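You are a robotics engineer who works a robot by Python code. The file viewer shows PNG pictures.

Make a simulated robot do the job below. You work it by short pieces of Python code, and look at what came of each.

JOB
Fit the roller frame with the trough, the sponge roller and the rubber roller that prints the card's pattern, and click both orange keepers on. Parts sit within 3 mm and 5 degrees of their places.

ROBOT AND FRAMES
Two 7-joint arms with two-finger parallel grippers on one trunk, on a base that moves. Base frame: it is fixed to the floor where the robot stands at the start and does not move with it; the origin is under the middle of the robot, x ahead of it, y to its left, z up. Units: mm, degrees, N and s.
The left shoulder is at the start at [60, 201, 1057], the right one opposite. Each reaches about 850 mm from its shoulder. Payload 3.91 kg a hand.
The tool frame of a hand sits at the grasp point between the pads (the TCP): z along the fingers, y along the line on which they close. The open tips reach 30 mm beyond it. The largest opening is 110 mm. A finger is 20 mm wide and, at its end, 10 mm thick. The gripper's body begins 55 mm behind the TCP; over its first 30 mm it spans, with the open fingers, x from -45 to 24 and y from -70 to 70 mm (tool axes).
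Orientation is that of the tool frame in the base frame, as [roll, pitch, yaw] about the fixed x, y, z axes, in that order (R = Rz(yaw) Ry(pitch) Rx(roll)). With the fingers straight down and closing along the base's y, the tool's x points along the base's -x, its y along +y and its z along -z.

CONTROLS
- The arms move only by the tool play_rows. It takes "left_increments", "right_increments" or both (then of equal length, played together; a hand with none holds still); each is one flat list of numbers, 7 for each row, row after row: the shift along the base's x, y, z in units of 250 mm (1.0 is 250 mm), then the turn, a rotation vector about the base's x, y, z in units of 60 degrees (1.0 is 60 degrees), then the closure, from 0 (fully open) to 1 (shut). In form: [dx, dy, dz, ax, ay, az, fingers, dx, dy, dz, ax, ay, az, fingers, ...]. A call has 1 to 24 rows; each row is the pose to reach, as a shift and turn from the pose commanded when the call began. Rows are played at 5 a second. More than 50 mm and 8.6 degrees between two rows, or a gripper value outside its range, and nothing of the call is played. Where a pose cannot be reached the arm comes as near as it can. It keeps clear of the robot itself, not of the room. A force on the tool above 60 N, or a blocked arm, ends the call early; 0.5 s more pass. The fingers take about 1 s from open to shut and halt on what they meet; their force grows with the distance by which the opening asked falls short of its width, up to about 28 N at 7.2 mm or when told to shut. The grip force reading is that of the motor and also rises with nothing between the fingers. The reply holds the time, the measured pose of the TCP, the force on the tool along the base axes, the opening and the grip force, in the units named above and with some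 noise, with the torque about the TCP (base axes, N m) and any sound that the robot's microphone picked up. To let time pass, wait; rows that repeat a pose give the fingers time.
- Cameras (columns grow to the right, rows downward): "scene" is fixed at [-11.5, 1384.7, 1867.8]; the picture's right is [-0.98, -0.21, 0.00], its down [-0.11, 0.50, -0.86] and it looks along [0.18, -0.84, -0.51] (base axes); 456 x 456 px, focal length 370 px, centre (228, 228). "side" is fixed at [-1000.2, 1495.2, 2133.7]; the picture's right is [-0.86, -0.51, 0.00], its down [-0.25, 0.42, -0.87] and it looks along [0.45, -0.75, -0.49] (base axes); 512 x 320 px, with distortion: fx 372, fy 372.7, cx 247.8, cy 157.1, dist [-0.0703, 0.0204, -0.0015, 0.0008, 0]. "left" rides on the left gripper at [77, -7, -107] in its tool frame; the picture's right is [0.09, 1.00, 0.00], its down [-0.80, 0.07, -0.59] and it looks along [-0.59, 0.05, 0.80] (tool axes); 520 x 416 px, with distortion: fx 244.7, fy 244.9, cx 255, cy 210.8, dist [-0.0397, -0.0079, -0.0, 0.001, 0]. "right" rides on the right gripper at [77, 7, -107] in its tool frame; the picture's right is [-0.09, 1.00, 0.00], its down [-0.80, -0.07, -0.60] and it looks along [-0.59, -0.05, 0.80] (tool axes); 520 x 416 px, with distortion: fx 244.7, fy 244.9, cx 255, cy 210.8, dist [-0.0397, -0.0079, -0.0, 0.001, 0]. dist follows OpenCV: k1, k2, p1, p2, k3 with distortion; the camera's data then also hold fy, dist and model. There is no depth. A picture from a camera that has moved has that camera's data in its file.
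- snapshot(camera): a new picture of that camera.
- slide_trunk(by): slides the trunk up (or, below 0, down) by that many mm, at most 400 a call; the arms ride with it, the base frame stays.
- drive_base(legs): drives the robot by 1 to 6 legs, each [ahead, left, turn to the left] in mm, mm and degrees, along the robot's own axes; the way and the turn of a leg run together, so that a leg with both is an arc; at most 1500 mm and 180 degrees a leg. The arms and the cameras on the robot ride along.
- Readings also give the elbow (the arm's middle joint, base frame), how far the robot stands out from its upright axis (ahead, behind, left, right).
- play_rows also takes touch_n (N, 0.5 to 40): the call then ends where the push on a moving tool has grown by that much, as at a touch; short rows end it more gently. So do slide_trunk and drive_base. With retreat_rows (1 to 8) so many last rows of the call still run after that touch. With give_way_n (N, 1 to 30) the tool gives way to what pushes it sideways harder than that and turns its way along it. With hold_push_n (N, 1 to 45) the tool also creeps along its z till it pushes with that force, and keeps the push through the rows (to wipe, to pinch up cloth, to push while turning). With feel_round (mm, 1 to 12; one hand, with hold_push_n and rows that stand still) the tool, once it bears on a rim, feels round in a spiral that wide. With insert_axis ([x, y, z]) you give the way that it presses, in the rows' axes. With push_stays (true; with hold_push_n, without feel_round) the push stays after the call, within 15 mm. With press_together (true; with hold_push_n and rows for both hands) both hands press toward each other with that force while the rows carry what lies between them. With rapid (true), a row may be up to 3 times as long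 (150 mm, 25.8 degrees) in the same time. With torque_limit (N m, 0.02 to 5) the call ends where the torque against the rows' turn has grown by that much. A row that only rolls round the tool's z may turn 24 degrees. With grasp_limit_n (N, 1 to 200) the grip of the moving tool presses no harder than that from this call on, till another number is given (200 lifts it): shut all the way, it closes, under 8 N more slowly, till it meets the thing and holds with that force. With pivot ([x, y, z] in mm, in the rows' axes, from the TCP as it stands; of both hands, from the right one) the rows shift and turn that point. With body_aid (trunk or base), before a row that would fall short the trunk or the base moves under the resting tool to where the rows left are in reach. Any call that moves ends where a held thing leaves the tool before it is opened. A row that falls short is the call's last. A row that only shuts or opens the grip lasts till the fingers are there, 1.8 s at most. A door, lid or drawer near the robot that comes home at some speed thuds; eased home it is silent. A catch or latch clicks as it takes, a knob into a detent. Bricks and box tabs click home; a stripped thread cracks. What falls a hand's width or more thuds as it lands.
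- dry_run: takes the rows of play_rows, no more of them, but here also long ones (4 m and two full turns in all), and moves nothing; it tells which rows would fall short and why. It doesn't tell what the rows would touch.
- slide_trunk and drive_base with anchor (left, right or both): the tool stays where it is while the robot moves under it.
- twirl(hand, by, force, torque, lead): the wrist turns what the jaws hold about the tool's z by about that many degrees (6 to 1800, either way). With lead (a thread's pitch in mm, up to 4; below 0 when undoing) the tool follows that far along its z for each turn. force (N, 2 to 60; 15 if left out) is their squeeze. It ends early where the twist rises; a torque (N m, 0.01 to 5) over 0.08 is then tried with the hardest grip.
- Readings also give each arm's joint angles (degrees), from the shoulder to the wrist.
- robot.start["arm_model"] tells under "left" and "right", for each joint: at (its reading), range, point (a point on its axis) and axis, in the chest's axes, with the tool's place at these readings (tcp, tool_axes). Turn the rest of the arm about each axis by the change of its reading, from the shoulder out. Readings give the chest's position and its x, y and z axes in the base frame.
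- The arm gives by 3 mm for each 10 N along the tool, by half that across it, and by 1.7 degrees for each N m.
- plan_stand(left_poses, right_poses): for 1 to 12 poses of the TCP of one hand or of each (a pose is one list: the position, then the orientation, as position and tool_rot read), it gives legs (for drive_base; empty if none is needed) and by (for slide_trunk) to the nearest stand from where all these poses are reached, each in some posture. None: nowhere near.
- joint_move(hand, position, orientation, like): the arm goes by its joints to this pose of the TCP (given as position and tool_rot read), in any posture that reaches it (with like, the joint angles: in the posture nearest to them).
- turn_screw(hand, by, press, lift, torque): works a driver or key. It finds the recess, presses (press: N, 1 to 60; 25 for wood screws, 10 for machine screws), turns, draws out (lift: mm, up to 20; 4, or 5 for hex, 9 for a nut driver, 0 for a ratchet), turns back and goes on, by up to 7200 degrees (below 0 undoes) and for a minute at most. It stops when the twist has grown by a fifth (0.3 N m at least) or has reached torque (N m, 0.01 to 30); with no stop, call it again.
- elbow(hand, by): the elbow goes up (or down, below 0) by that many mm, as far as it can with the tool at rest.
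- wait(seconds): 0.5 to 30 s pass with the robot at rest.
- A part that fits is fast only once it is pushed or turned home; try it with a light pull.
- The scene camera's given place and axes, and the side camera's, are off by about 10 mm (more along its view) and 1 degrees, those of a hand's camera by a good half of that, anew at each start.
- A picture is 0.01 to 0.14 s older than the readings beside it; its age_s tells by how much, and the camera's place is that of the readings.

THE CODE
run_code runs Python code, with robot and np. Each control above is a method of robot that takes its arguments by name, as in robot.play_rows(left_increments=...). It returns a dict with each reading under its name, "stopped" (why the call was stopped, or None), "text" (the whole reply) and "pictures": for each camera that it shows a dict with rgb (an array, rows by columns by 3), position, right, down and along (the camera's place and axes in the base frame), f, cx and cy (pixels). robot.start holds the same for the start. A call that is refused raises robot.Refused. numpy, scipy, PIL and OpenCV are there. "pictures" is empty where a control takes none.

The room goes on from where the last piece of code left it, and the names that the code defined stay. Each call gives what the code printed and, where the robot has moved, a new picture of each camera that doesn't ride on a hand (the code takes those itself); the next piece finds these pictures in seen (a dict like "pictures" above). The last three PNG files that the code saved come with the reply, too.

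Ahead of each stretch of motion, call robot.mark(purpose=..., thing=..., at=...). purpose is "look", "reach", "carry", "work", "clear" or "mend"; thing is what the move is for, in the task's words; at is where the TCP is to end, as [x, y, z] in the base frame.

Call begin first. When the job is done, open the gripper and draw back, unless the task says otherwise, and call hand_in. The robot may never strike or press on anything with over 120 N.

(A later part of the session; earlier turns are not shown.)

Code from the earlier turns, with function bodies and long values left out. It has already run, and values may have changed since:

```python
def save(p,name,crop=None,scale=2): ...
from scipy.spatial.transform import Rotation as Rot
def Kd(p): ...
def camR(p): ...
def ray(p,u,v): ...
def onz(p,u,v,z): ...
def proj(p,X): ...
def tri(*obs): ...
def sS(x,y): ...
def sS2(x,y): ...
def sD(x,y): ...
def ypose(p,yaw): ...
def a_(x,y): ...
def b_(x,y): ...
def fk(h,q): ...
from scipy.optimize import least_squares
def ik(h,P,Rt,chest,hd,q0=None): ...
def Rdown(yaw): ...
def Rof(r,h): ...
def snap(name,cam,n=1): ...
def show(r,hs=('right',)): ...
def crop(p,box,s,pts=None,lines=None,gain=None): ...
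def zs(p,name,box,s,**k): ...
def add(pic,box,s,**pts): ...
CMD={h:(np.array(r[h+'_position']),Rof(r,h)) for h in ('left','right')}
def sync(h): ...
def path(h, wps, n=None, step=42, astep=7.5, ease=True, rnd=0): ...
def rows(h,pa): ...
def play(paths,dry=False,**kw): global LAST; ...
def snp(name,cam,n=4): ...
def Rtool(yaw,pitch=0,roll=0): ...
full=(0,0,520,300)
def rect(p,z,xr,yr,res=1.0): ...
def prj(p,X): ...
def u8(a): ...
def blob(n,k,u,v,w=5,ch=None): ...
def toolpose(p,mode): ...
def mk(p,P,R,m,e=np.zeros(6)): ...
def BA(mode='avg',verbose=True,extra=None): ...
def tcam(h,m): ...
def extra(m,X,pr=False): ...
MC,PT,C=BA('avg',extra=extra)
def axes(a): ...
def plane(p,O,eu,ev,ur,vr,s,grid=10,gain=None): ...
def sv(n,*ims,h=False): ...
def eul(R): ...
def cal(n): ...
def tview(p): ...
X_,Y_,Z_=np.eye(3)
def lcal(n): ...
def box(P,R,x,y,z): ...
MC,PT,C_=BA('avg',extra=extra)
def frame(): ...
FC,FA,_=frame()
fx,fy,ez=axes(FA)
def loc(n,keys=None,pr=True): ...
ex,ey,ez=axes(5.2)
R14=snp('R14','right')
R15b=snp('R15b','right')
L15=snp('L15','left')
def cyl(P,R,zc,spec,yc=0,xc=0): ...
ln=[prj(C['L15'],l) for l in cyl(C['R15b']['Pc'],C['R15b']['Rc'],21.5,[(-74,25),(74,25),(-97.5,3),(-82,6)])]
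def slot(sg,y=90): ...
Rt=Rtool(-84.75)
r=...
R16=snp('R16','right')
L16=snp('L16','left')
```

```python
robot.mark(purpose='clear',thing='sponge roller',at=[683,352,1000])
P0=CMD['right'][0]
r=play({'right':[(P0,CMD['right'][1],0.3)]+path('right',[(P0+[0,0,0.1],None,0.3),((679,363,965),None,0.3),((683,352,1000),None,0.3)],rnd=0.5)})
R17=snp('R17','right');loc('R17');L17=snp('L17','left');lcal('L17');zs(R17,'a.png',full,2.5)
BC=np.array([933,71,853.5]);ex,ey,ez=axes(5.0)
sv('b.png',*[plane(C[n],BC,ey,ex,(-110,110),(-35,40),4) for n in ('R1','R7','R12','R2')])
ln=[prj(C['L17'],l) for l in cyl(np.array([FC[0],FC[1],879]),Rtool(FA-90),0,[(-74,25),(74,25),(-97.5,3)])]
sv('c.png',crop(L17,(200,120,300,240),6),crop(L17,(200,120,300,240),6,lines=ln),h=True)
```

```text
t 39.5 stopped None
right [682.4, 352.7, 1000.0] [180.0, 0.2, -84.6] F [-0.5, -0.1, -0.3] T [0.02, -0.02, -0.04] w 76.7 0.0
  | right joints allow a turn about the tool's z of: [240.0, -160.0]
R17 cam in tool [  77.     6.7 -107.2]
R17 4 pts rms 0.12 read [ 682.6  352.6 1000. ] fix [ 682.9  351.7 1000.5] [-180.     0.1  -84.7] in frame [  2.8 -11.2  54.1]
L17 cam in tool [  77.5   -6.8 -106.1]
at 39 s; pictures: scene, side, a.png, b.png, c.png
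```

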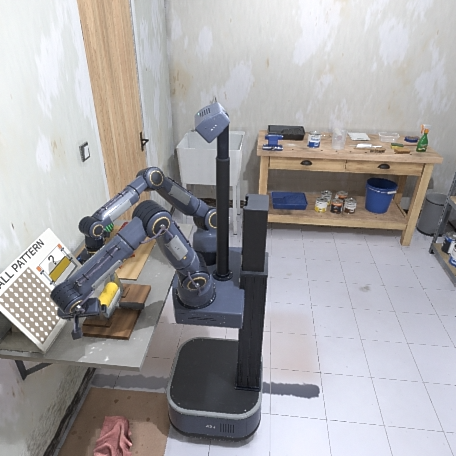

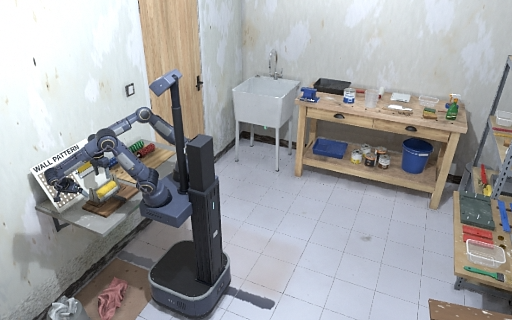

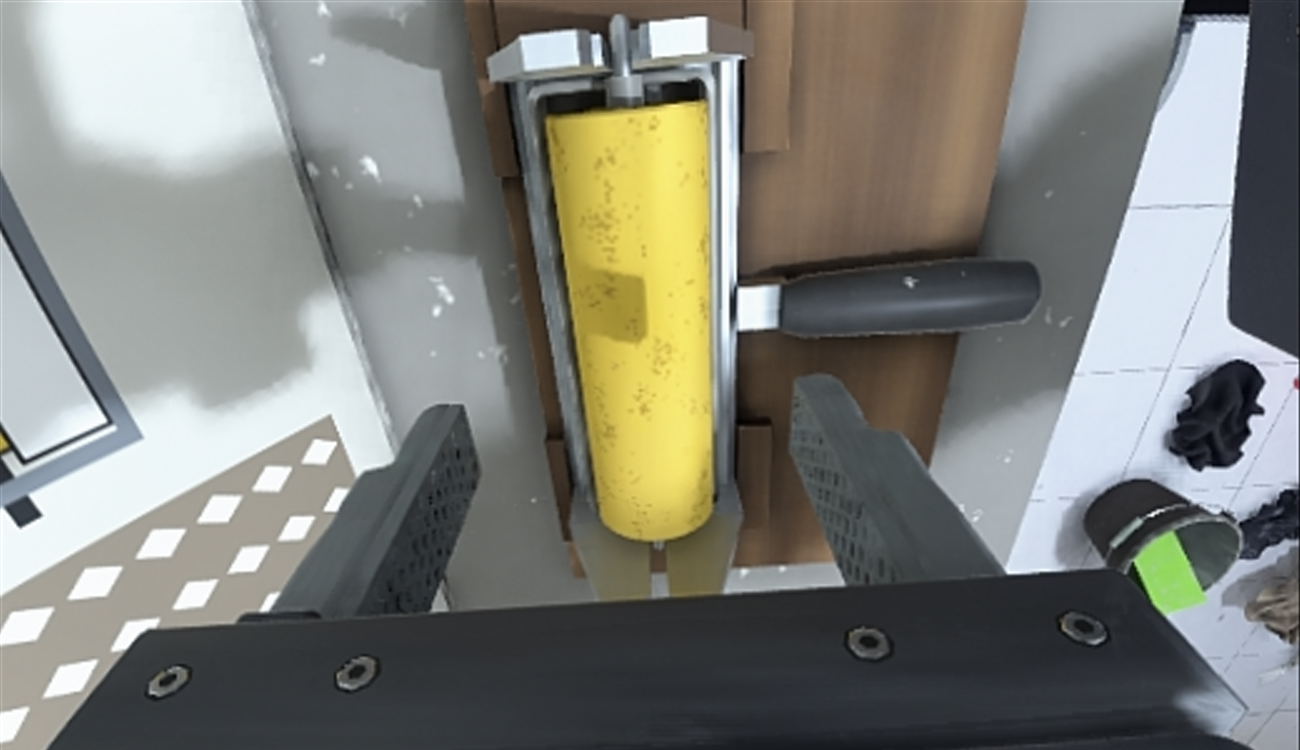

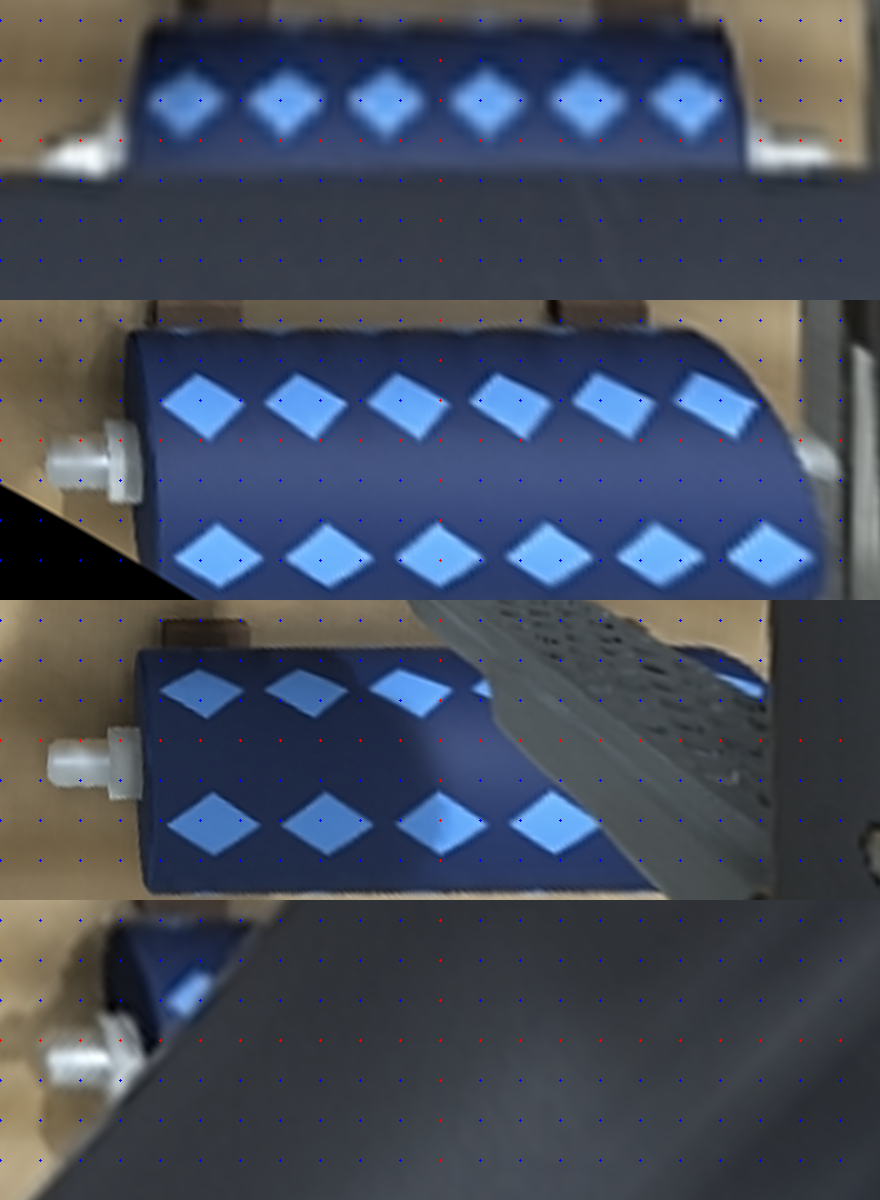

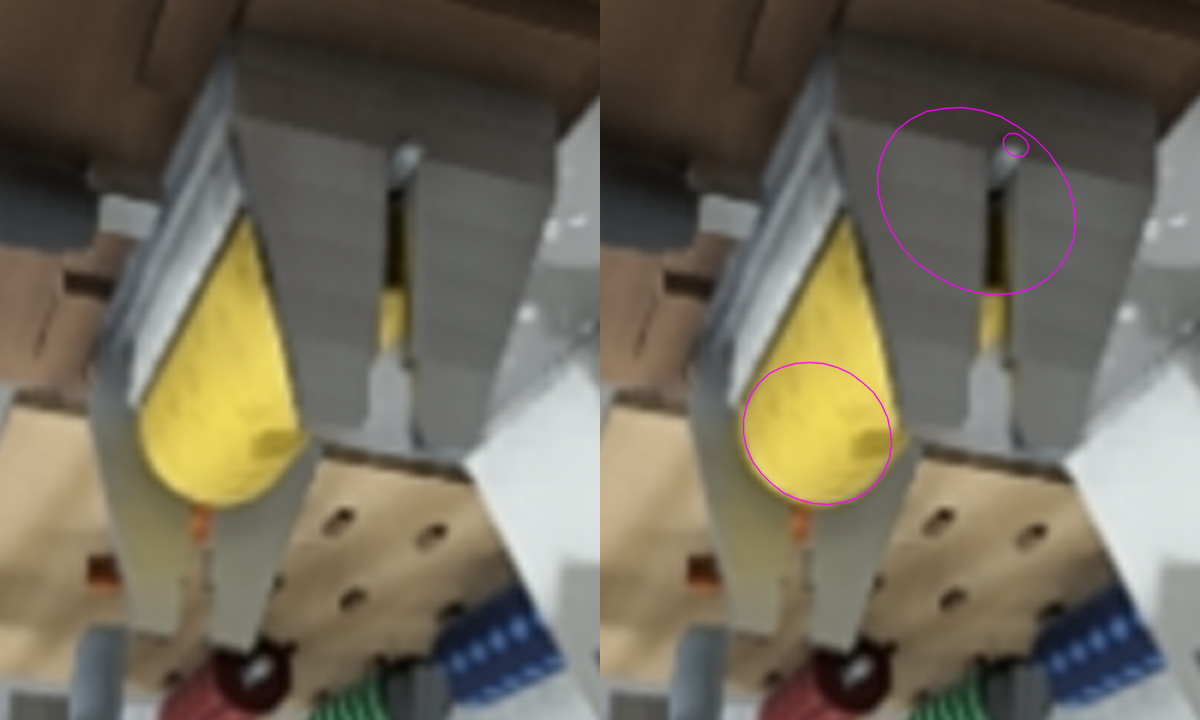

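```python
print('wall',[onz(C['R12'],x/2.5,y/2.5,818.4) for x,y in [(2,238),(100,395),(222,600)]],[onz(C['R7'],x/2.5,y/2.5,818.4) for x,y in [(3,380),(140,605)]])
cp=np.array([PT[k] for k in PT if k[0]=='c']);m=cp.mean(0);nrm=np.linalg.svd(cp-m)[2][2];print(m,nrm*100)
def onpl(p,u,v): o,d=ray(p,u,v);return o+d*((m-o)@nrm)/(d@nrm)
print('card edge',onpl(C['R1'],332,188),onpl(C['R1'],341,233),onpl(C['L2'],206,200),onpl(C['L2'],215,268))
BC=np.array([938.3,71.2,854]);ex,ey,ez=axes(5.1)
CMD['right']=(C['R17']['Pc'],C['R17']['Rc'])
pa=path('right',[((745,210,1005),None,0.3),((870,70,975),None,0.3),((938,55,935),Rtool(-84.9),0.3)],rnd=0.8)
play({'right':pa+[(np.array([938.3,71.2,866]),Rtool(-84.9),0.3)]},dry=True)
```

```text
wall [array([1051.6,   10.4,  818.4]), array([1041.6,   70.2,  818.4]), array([1033.4,  178.9,  818.4])] [array([1033.2,   63.5,  818.4]), array([1023.6,  207.8,  818.4])]
[831.6 492.9 875.1] [ 86.2   7.6 -50.2]
card edge [827.7 195.6 823.5] [875.9 200.5 906.9] [829.3 196.7 826.3] [903.5 197.7 953.8]
every row is in reach
at 39 s; pictures: scene, side
```

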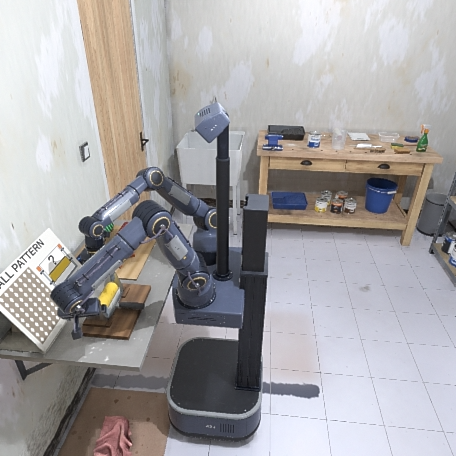

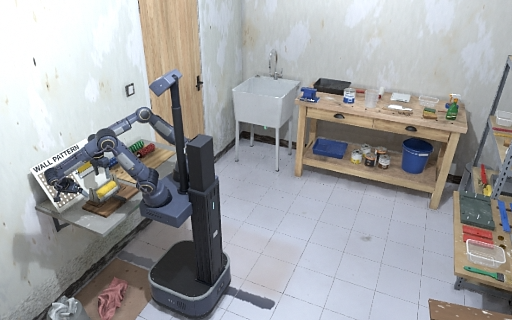

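```python
robot.mark(purpose='reach',thing='rubber roller with the diamond pattern',at=[938.3,71.2,869])
r=play({'right':pa})
R18=snp('R18','right');cal('R18');zs(R18,'a.png',full,2.5);print(C['R18']['Pc'])
sv('b.png',*[plane(C[n],BC,ey,ex,(-110,110),(-40,40),5) for n in ('R18','R12')])
```

```text
t 42.8 stopped None
right [936.8, 55.8, 936.8] [-179.9, 0.1, -84.6] F [-0.4, -0.6, -0.3] T [-0.04, 0.01, 0.03] w 76.7 0.1
  | right joints allow a turn about the tool's z of: [260.0, -100.0]
R18 cam in tool [  78.5    5.2 -108. ]
[937.7  55.1 937.3]
at 43 s; pictures: scene, side, a.png, b.png
```

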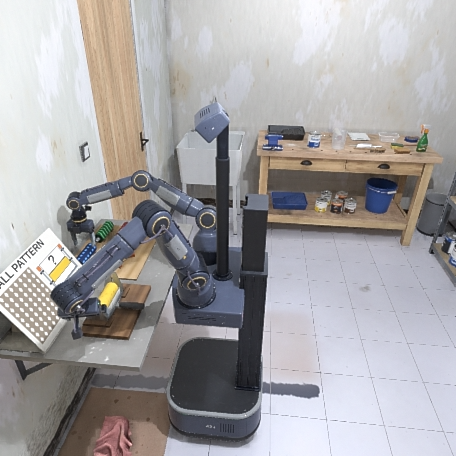

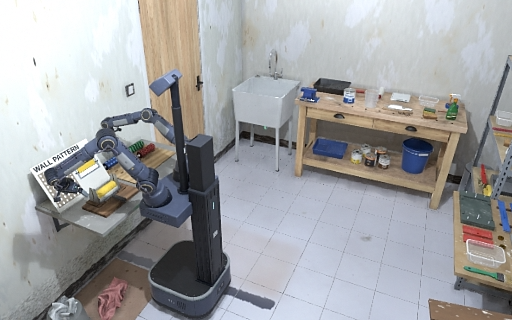

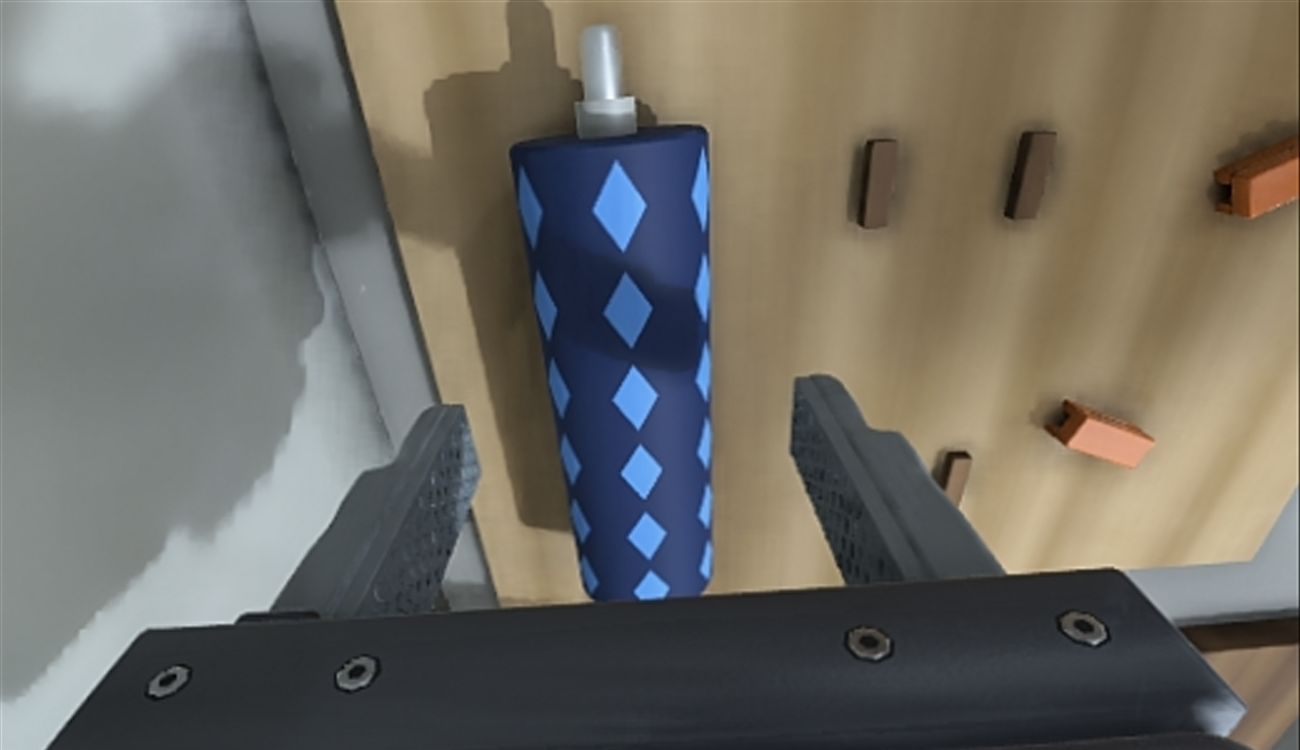

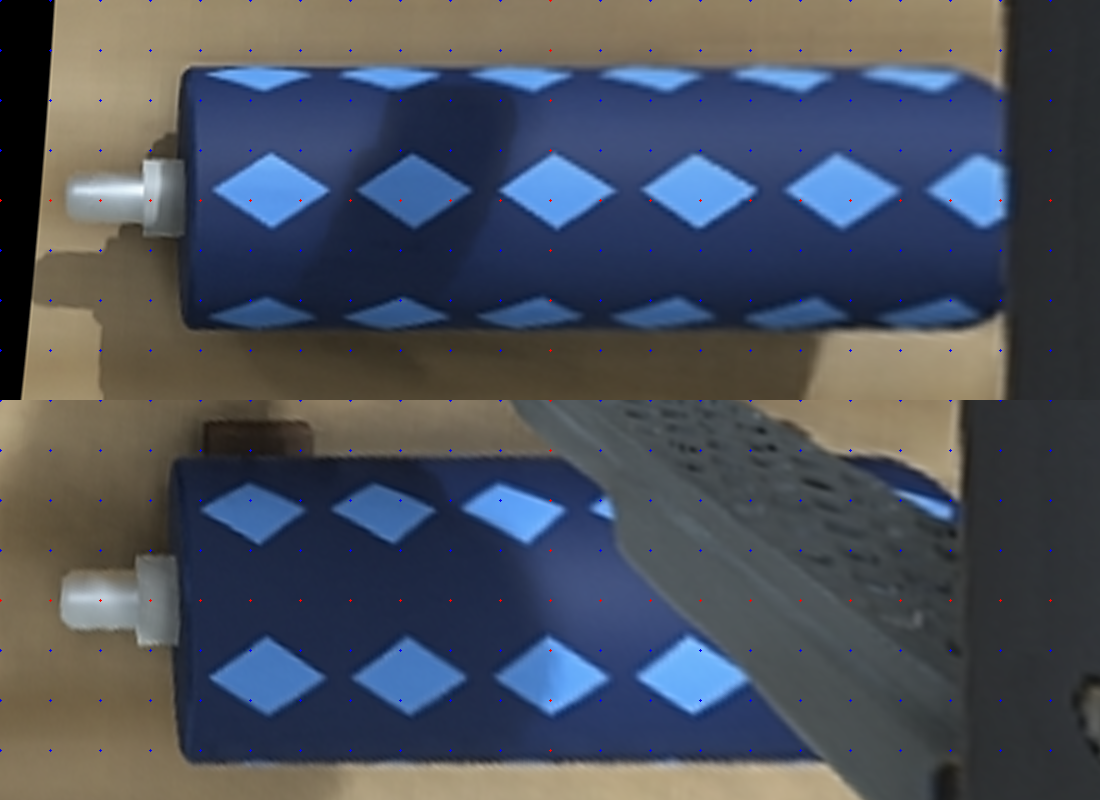

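```python
CMD['right']=((CMD['right'][0]+C['R18']['Pc'])/2,Rtool(-84.75))
r=play({'right':path('right',[((938,71.6,900),Rtool(-84.85),0.3),((938,71.6,870),None,0.3)],step=22,rnd=0.6)})
R19=snp('R19','right');cal('R19');zs(R19,'a.png',full,2.5);print(C['R19']['Pc'])
sv('b.png',plane(tview(R19),[0,0,16],X_,Y_,(-50,90),(-45,45),7))
```

```text
t 44.2 stopped None
right [937.4, 73.0, 869.8] [-179.9, 0.1, -85.1] F [-0.6, 1.0, -0.3] T [-0.01, 0.02, -0.02] w 76.7 0.1
  | right joints allow a turn about the tool's z of: [260.0, -110.0]
R19 cam in tool [  77.2    6.  -106.5]
[937.9  72.9 869.6]
at 44 s; pictures: scene, side, a.png, b.png
```

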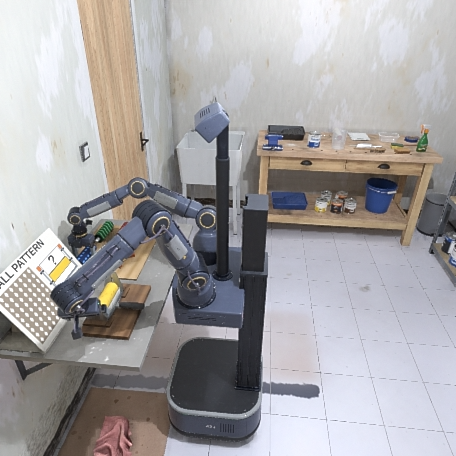

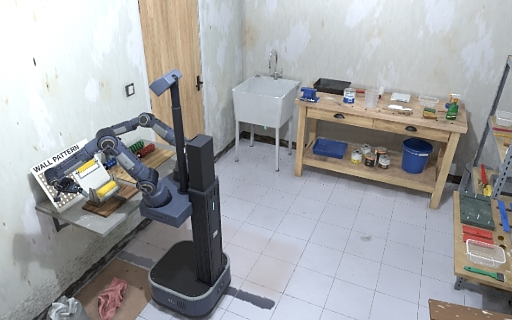

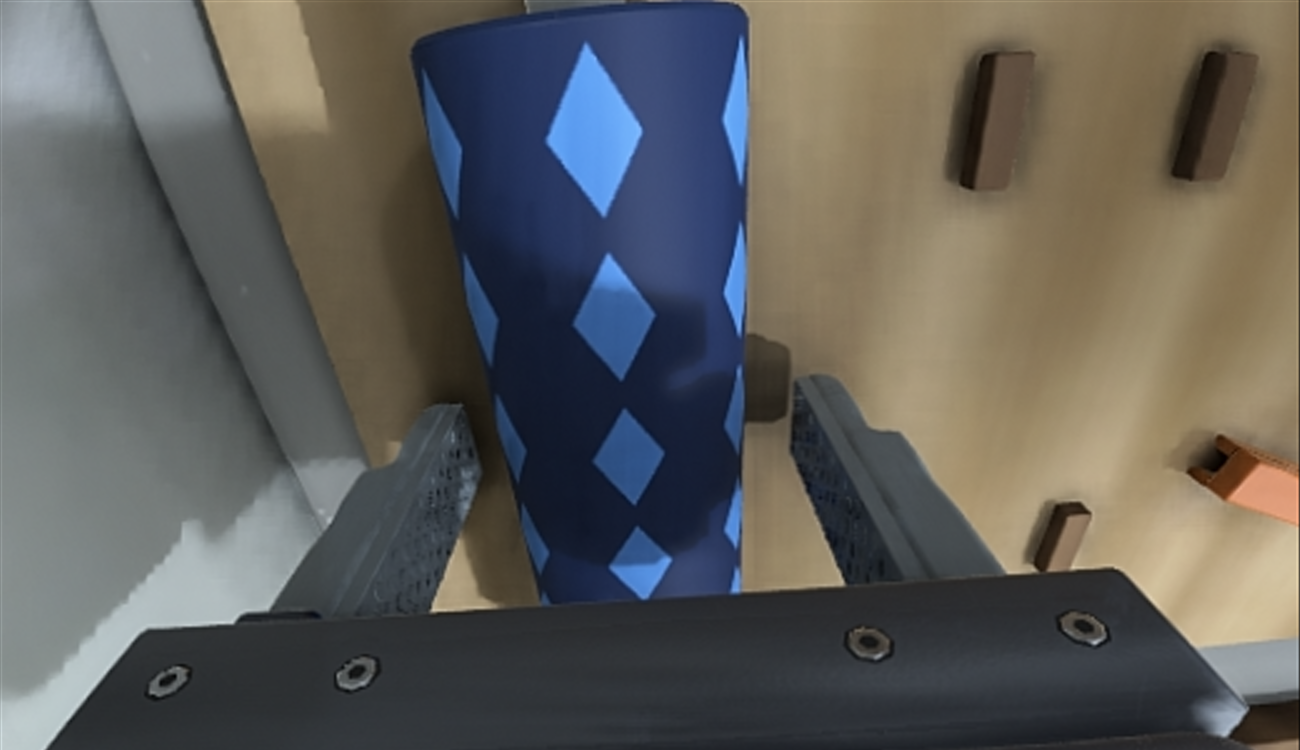

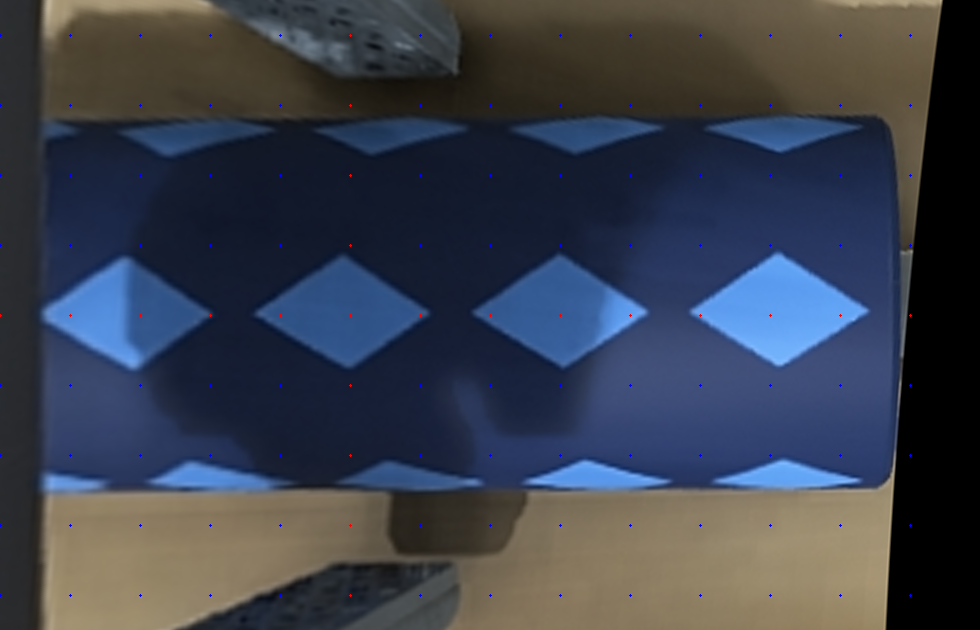

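```python
r=play({'right':[(CMD['right'][0]+[0.8,-0.5,0],CMD['right'][1],0.36),(CMD['right'][0]+[0.8,-0.5,0],CMD['right'][1],1.0)]},grasp_limit_n=26)
R20=snp('R20','right');cal('R20')
if 44<r['right_gripper_width']<56 and r['right_gripper_force']>12:
    robot.mark(purpose='carry',thing='rubber roller with the diamond pattern',at=[679,364,948])
    r=play({'right':path('right',[((935,69,925),None,1),((800,80,995),Rtool(-84.75),1),((715,200,1014),None,1),((683,340,1014),None,1),((678.3,364.5,1004),None,1),((678.3,364.5,978),None,1)],rnd=0.7,step=38)})
    R21=snp('R21','right');loc('R21');zs(R21,'a.png',full,2.5)
    L21=snp('L21','left');lcal('L21')
    ln=[prj(C['L21'],l) for l in cyl(C['R21']['Pc'],C['R21']['Rc'],16,[(-74,26),(-97.5,5),(-82,7.5)],xc=1)]
    sv('c.png',crop(L21,(220,150,300,260),7),crop(L21,(220,150,300,260),7,lines=ln+[prj(C['L21'],slot(1))]),h=True)
    sv('b.png',*[plane(tview(p),[0,0,-10],X_,Y_,(-30,90),(-28,28),8) for p in (R20,R21)])
```

```text
t 45.8 stopped None
right [937.8, 71.4, 869.7] [-179.7, 0.0, -85.2] F [0.8, -0.6, 2.3] T [0.01, -0.01, 0.0] w 50.3 28.3
  | right joints allow a turn about the tool's z of: [260.0, -110.0]
R20 cam in tool [  76.1    6.5 -108.7]
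t 49.5 stopped None
right [676.3, 368.5, 978.1] [-180.0, 0.0, -85.2] F [-0.8, -0.2, -2.6] T [-0.02, 0.02, 0.01] w 50.3 27.8
  | right joints allow a turn about the tool's z of: [240.0, -160.0]
R21 cam in tool [  79.4    4.8 -107.2]
R21 7 pts rms 0.14 read [677.6 367.4 978.2] fix [676.8 366.  978.1] [180.   -0.  -85.2] in frame [-1.9  3.6 31.6]
L21 cam in tool [  77.5   -6.9 -106. ]
at 49 s; pictures: scene, side, a.png, c.png, b.png
```

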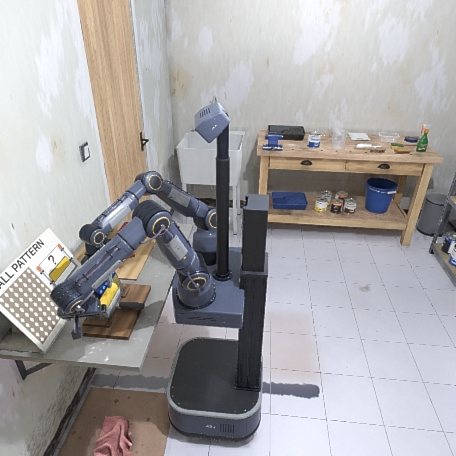

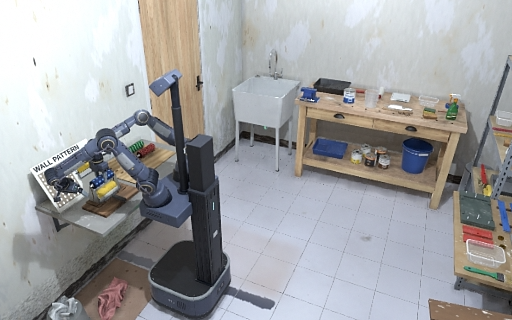

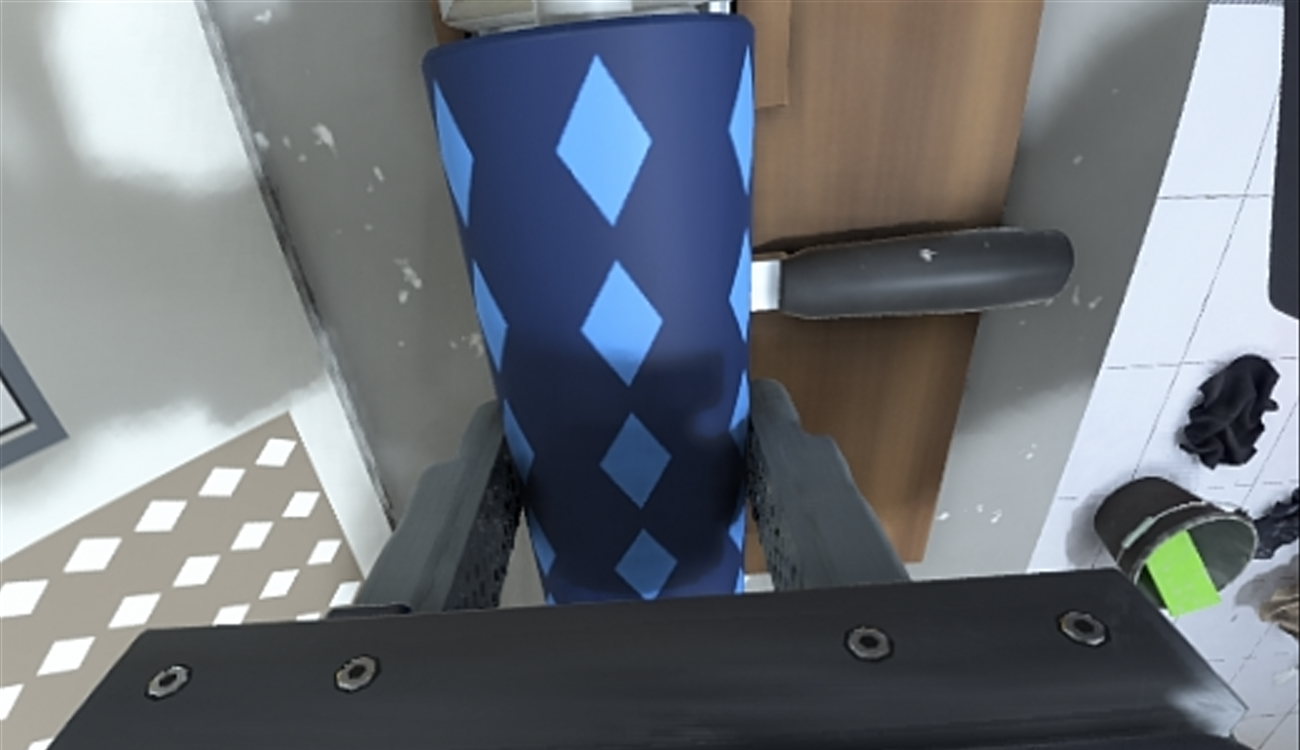

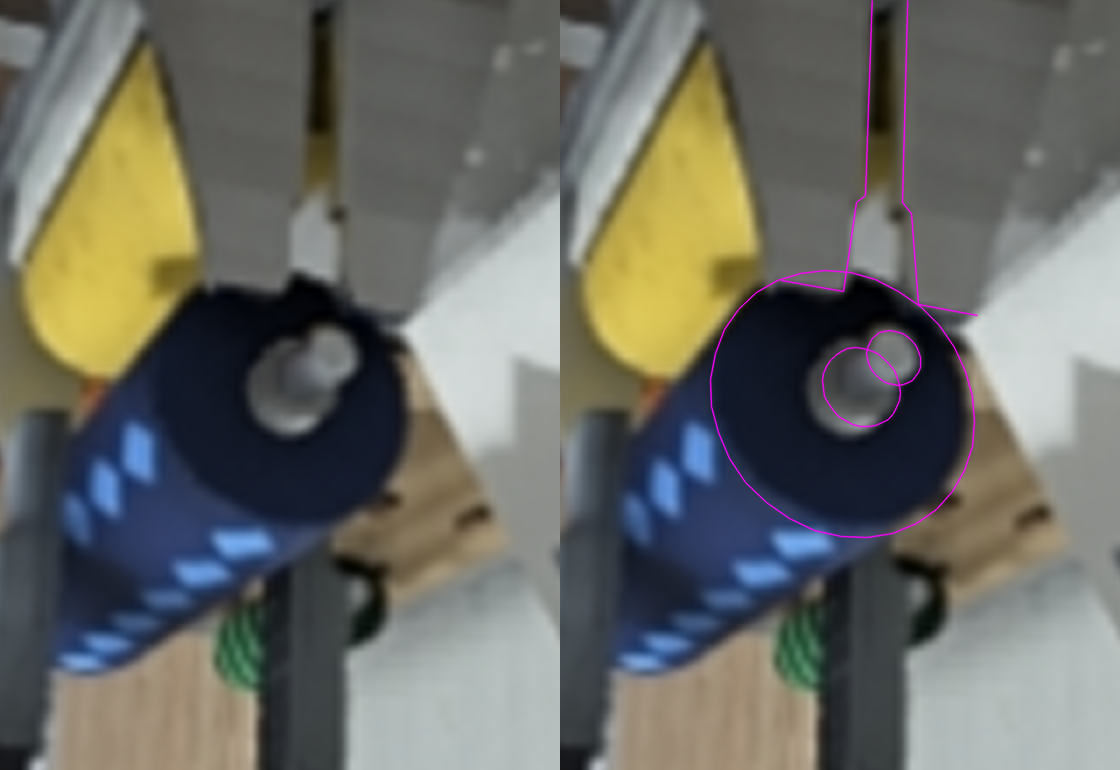

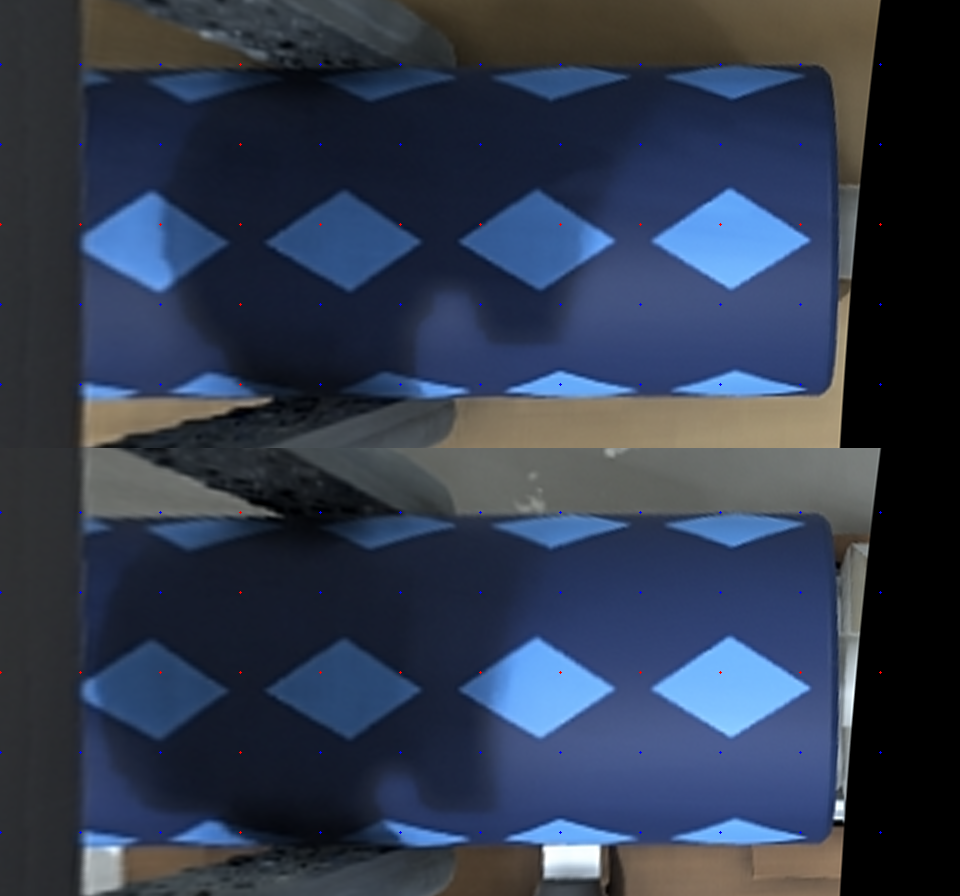

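```python
CMD['right']=(C['R21']['Pc']*0.8+0.2*CMD['right'][0],Rtool(-85.1))
TB=FC-0.4*fx+0.4*fy;Rt=Rtool(-84.75)
r=play({'right':[(np.array([TB[0],TB[1],z]),Rt,1.) for z in (975,973)]})
R22=snp('R22','right');P,R=loc('R22')
e=np.array([fx,fy])@(P-TB);print(e)
if abs(e).max()<1.6:
    CMD['right']=(P*0.7+0.3*CMD['right'][0],CMD['right'][1])
    r=play({'right':[(np.array([TB[0],TB[1],z]),Rt,1.) for z in (971,968,960,954,951,949,947,945,943)]},touch_n=6)
    R23=snp('R23','right');loc('R23');L23=snp('L23','left');lcal('L23')
    zs(R23,'a.png',full,2.5);zs(L23,'b.png',(200,130,310,260),7)
```

```text
t 50.8 stopped None
right [678.8, 363.6, 973.0] [179.9, -0.1, -84.7] F [0.0, 0.6, -1.7] T [0.02, 0.01, -0.01] w 50.3 27.6
  | right joints allow a turn about the tool's z of: [240.0, -160.0]
R22 cam in tool [  77.5    6.4 -106.9]
R22 8 pts rms 0.1 read [679.2 363.4 973. ] fix [679.1 362.5 973.2] [179.9  -0.1 -84.7] in frame [ 0.1 -0.1 26.8]
[ 0.5 -0.5]
t 52.5 stopped stopped in row 5 (right hand): the force on the tool changed by as much as was asked; the commanded pose now lies on the row's line, as far along as the tool got
right [679.2, 362.1, 957.0] [-179.9, -0.4, -84.4] F [-0.4, -0.5, -2.3] T [-0.02, 0.02, -0.01] w 50.5 27.6
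  | right joints allow a turn about the tool's z of: [240.0, -160.0]
  | stopped in row 5 (right hand): the force on the tool changed by as much as was asked; the commanded pose now lies on the row's line, as far along as the tool got
R23 cam in tool [  77.1    6.4 -108.7]
R23 8 pts rms 0.13 read [679.4 362.  957.8] fix [679.  361.8 956.9] [180.   -0.5 -84.6] in frame [-0.1 -0.8 10.5]
L23 cam in tool [  77.2   -6.9 -106.2]
at 53 s; pictures: scene, side, a.png, b.png
```

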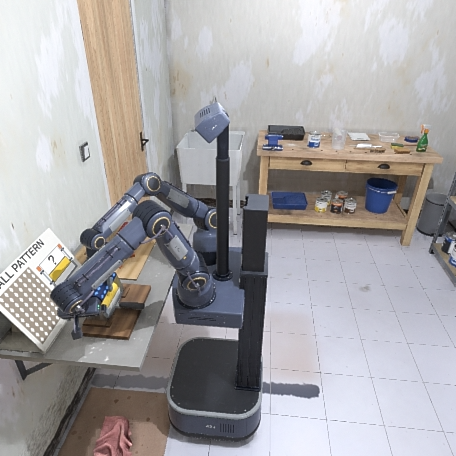

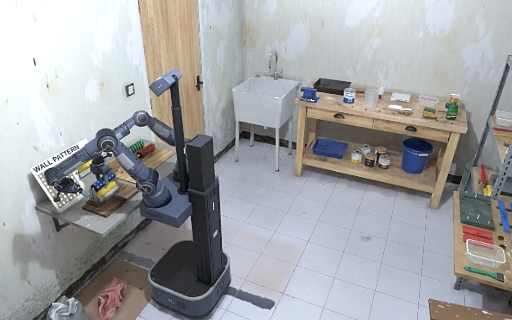

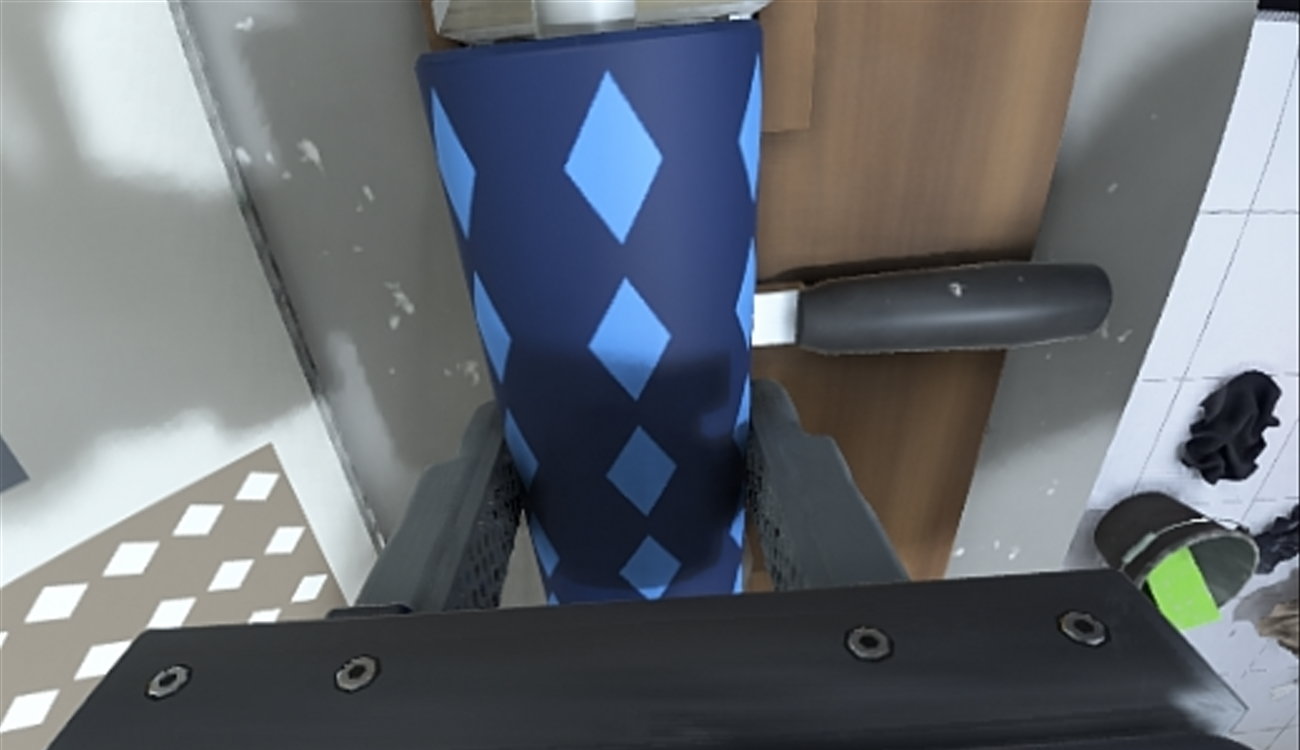

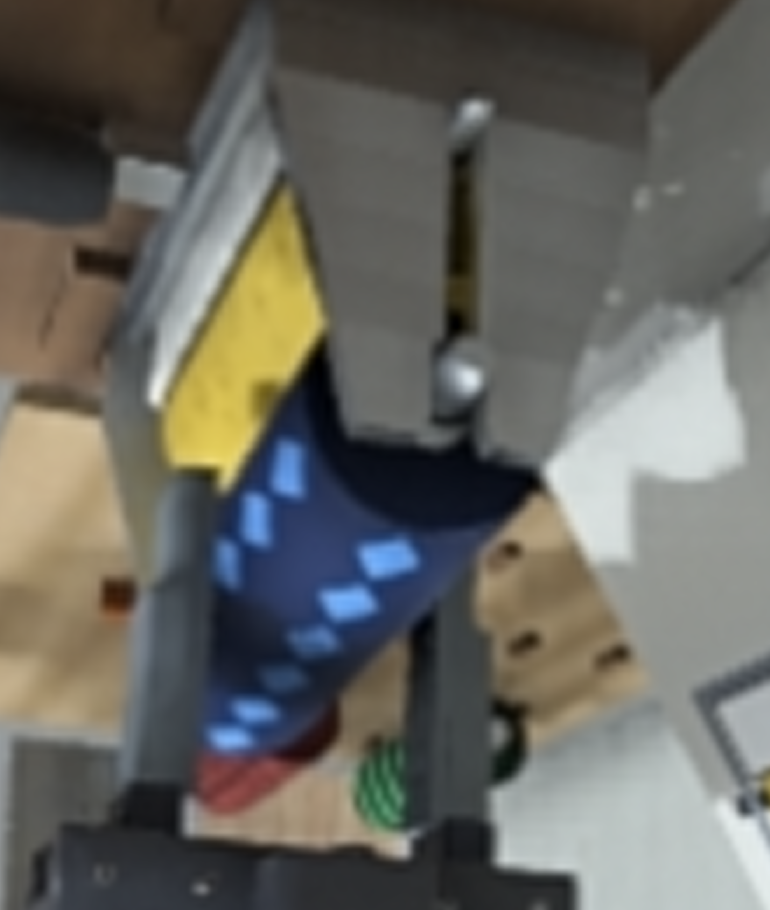

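```python
u21=np.array([(597,54),(652,141),(614,226),(555,150),(617,260),(663,322),(629,386),(580,329),(633,413),(671,459),(642,507),(600,465),(644,529),(677,565),(615,569)])/2.5
u23=np.array([(608,70),(663,158),(623,244),(564,168),(626,277),(672,338),(636,401),(588,346),(639,426),(677,470),(646,516),(607,475),(648,536),(681,570),(620,574)])/2.5
tv=tview(R21);A0=np.array([0.4,-0.3,16.8])
def oncyl(u,v,rad=25.7):
    o,d=ray(tv,u,v);o=o-A0;a=d[1:]@d[1:];b=o[1:]@d[1:];c=o[1:]@o[1:]-rad**2
    return o+d*(-b-np.sqrt(b*b-a*c))/a
M21=np.array([oncyl(*q) for q in u21])
def inhand(uu,n):
    s=least_squares(lambda x:(prj(tv,Rot.from_rotvec(x[3:],degrees=True).apply(M21[:len(uu)])+A0+x[:3])-uu).ravel(),np.zeros(6))
    print(s.x,np.abs(s.fun).max())
    for x in (82,0,-82):
        W=C[n]['Pc']+C[n]['Rc']@(Rot.from_rotvec(s.x[3:],degrees=True).apply([x,0,0])+A0+s.x[:3]);print(x,np.array([fx,fy,ez])@(W-FC))
inhand(u23,'R23')
sv('a.png',*[plane(C[n],FC-10*ez,fx,fy,(-45,45),(-95,-60),12) for n in ('R17','R22','R23')])
sv('b.png',crop(seen['scene'],(80,260,140,330),9),crop(seen['side'],(75,160,135,230),9),h=True)
```

```text
[-0.3  1.  -0.3 -0.3  3.3  0.4] 0.48883372191977514
82 [ -1.  -82.8  -0.7]
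0 [-0.7 -1.  -6. ]
-82 [ -0.4  80.8 -11.4]
at 53 s; pictures: a.png, b.png
```

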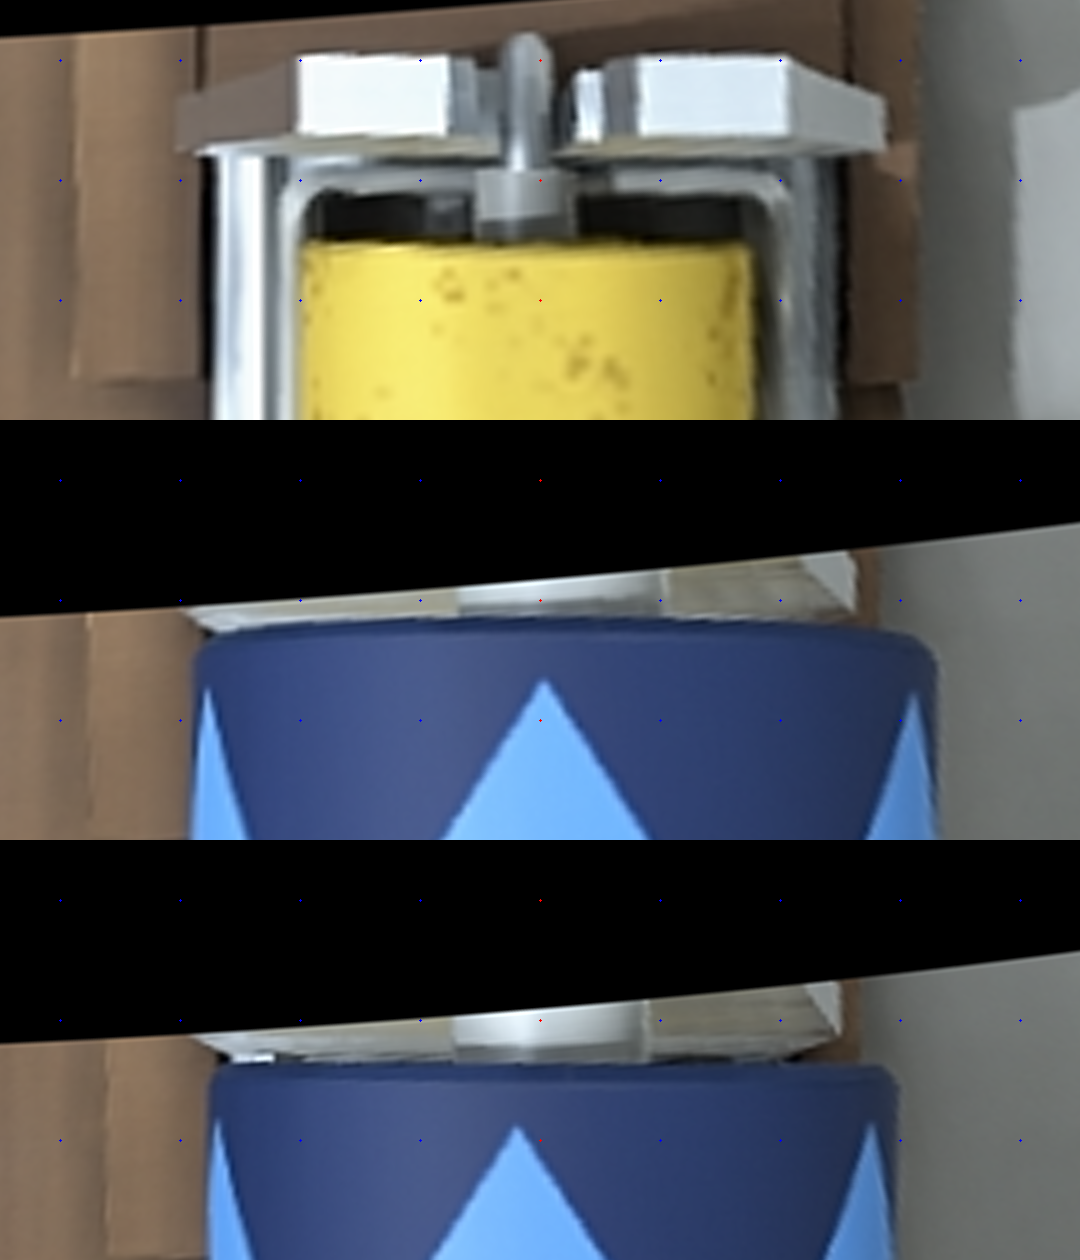

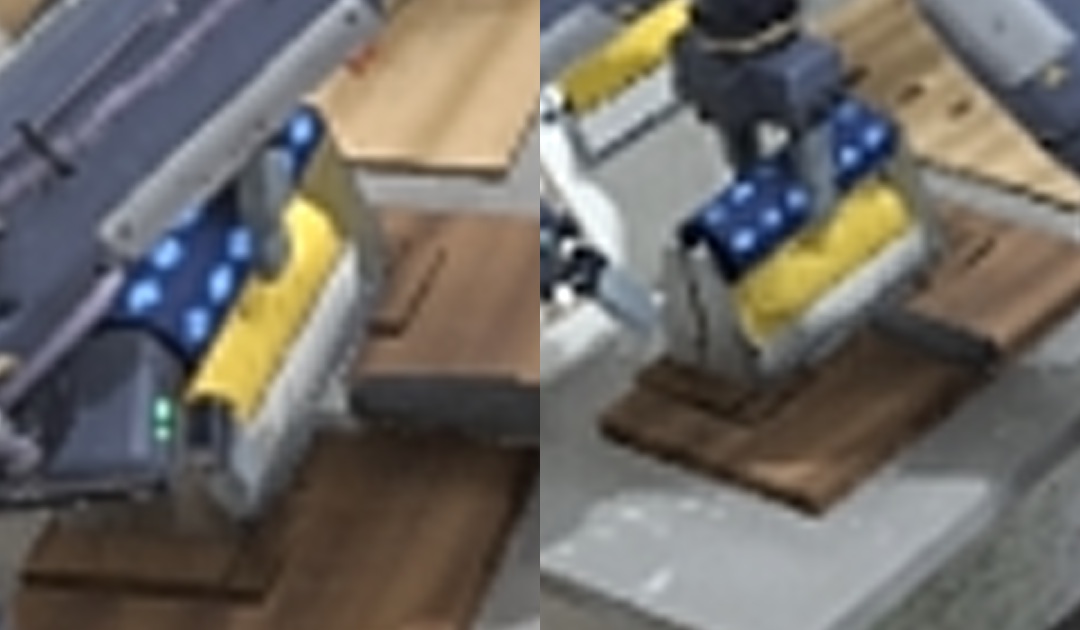

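```python
robot.mark(purpose='mend',thing='rubber roller with the diamond pattern',at=[679,362.3,947])
CMD['right']=(C['R23']['Pc'],C['R23']['Rc'])
cin=A0+[-0.3,1.0,-0.3];Rn=C['R23']['Rc']
def bp(x,y,z,a):
    R=Rot.from_rotvec(fx*a,degrees=True).as_matrix()@Rn
    return (FC+x*fx+y*fy+z*ez-R@cin,R,1.)
r=play({'right':[bp(-0.4,0.6,-4.8,0),bp(-0.4,0.7,-5.5,1.0),bp(-0.4,0.6,-8,3.0),bp(-0.4,0.5,-11,3.7),bp(-0.4,0.5,-13.5,3.7),bp(-0.4,0.5,-15.5,3.7),bp(-0.4,0.5,-17,3.7),bp(-0.4,0.5,-18.5,3.7)]},touch_n=5)
R24=snp('R24','right');loc('R24');L24=snp('L24','left');lcal('L24')
zs(R24,'a.png',full,2.5);zs(L24,'b.png',(200,130,310,260),7)
```

```text
t 54.8 stopped stopped in row 8 (right hand): the force on the tool changed by as much as was asked; the commanded pose now lies on the row's line, as far along as the tool got
right [679.7, 363.6, 947.9] [-179.9, 3.8, -84.6] F [-0.6, -1.4, -1.3] T [0.12, 0.01, 0.04] w 50.5 28.3
  | right joints allow a turn about the tool's z of: [240.0, -160.0]
  | stopped in row 8 (right hand): the force on the tool changed by as much as was asked; the commanded pose now lies on the row's line, as far along as the tool got
R24 cam in tool [  77.5    6.9 -108.3]
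R24 5 pts rms 0.18 read [679.8 363.4 948.6] fix [679.4 362.2 948. ] [-180.     3.8  -84.7] in frame [ 0.3 -0.5  1.5]
L24 cam in tool [  77.1   -7.1 -106.2]
at 55 s; pictures: scene, side, a.png, b.png
```

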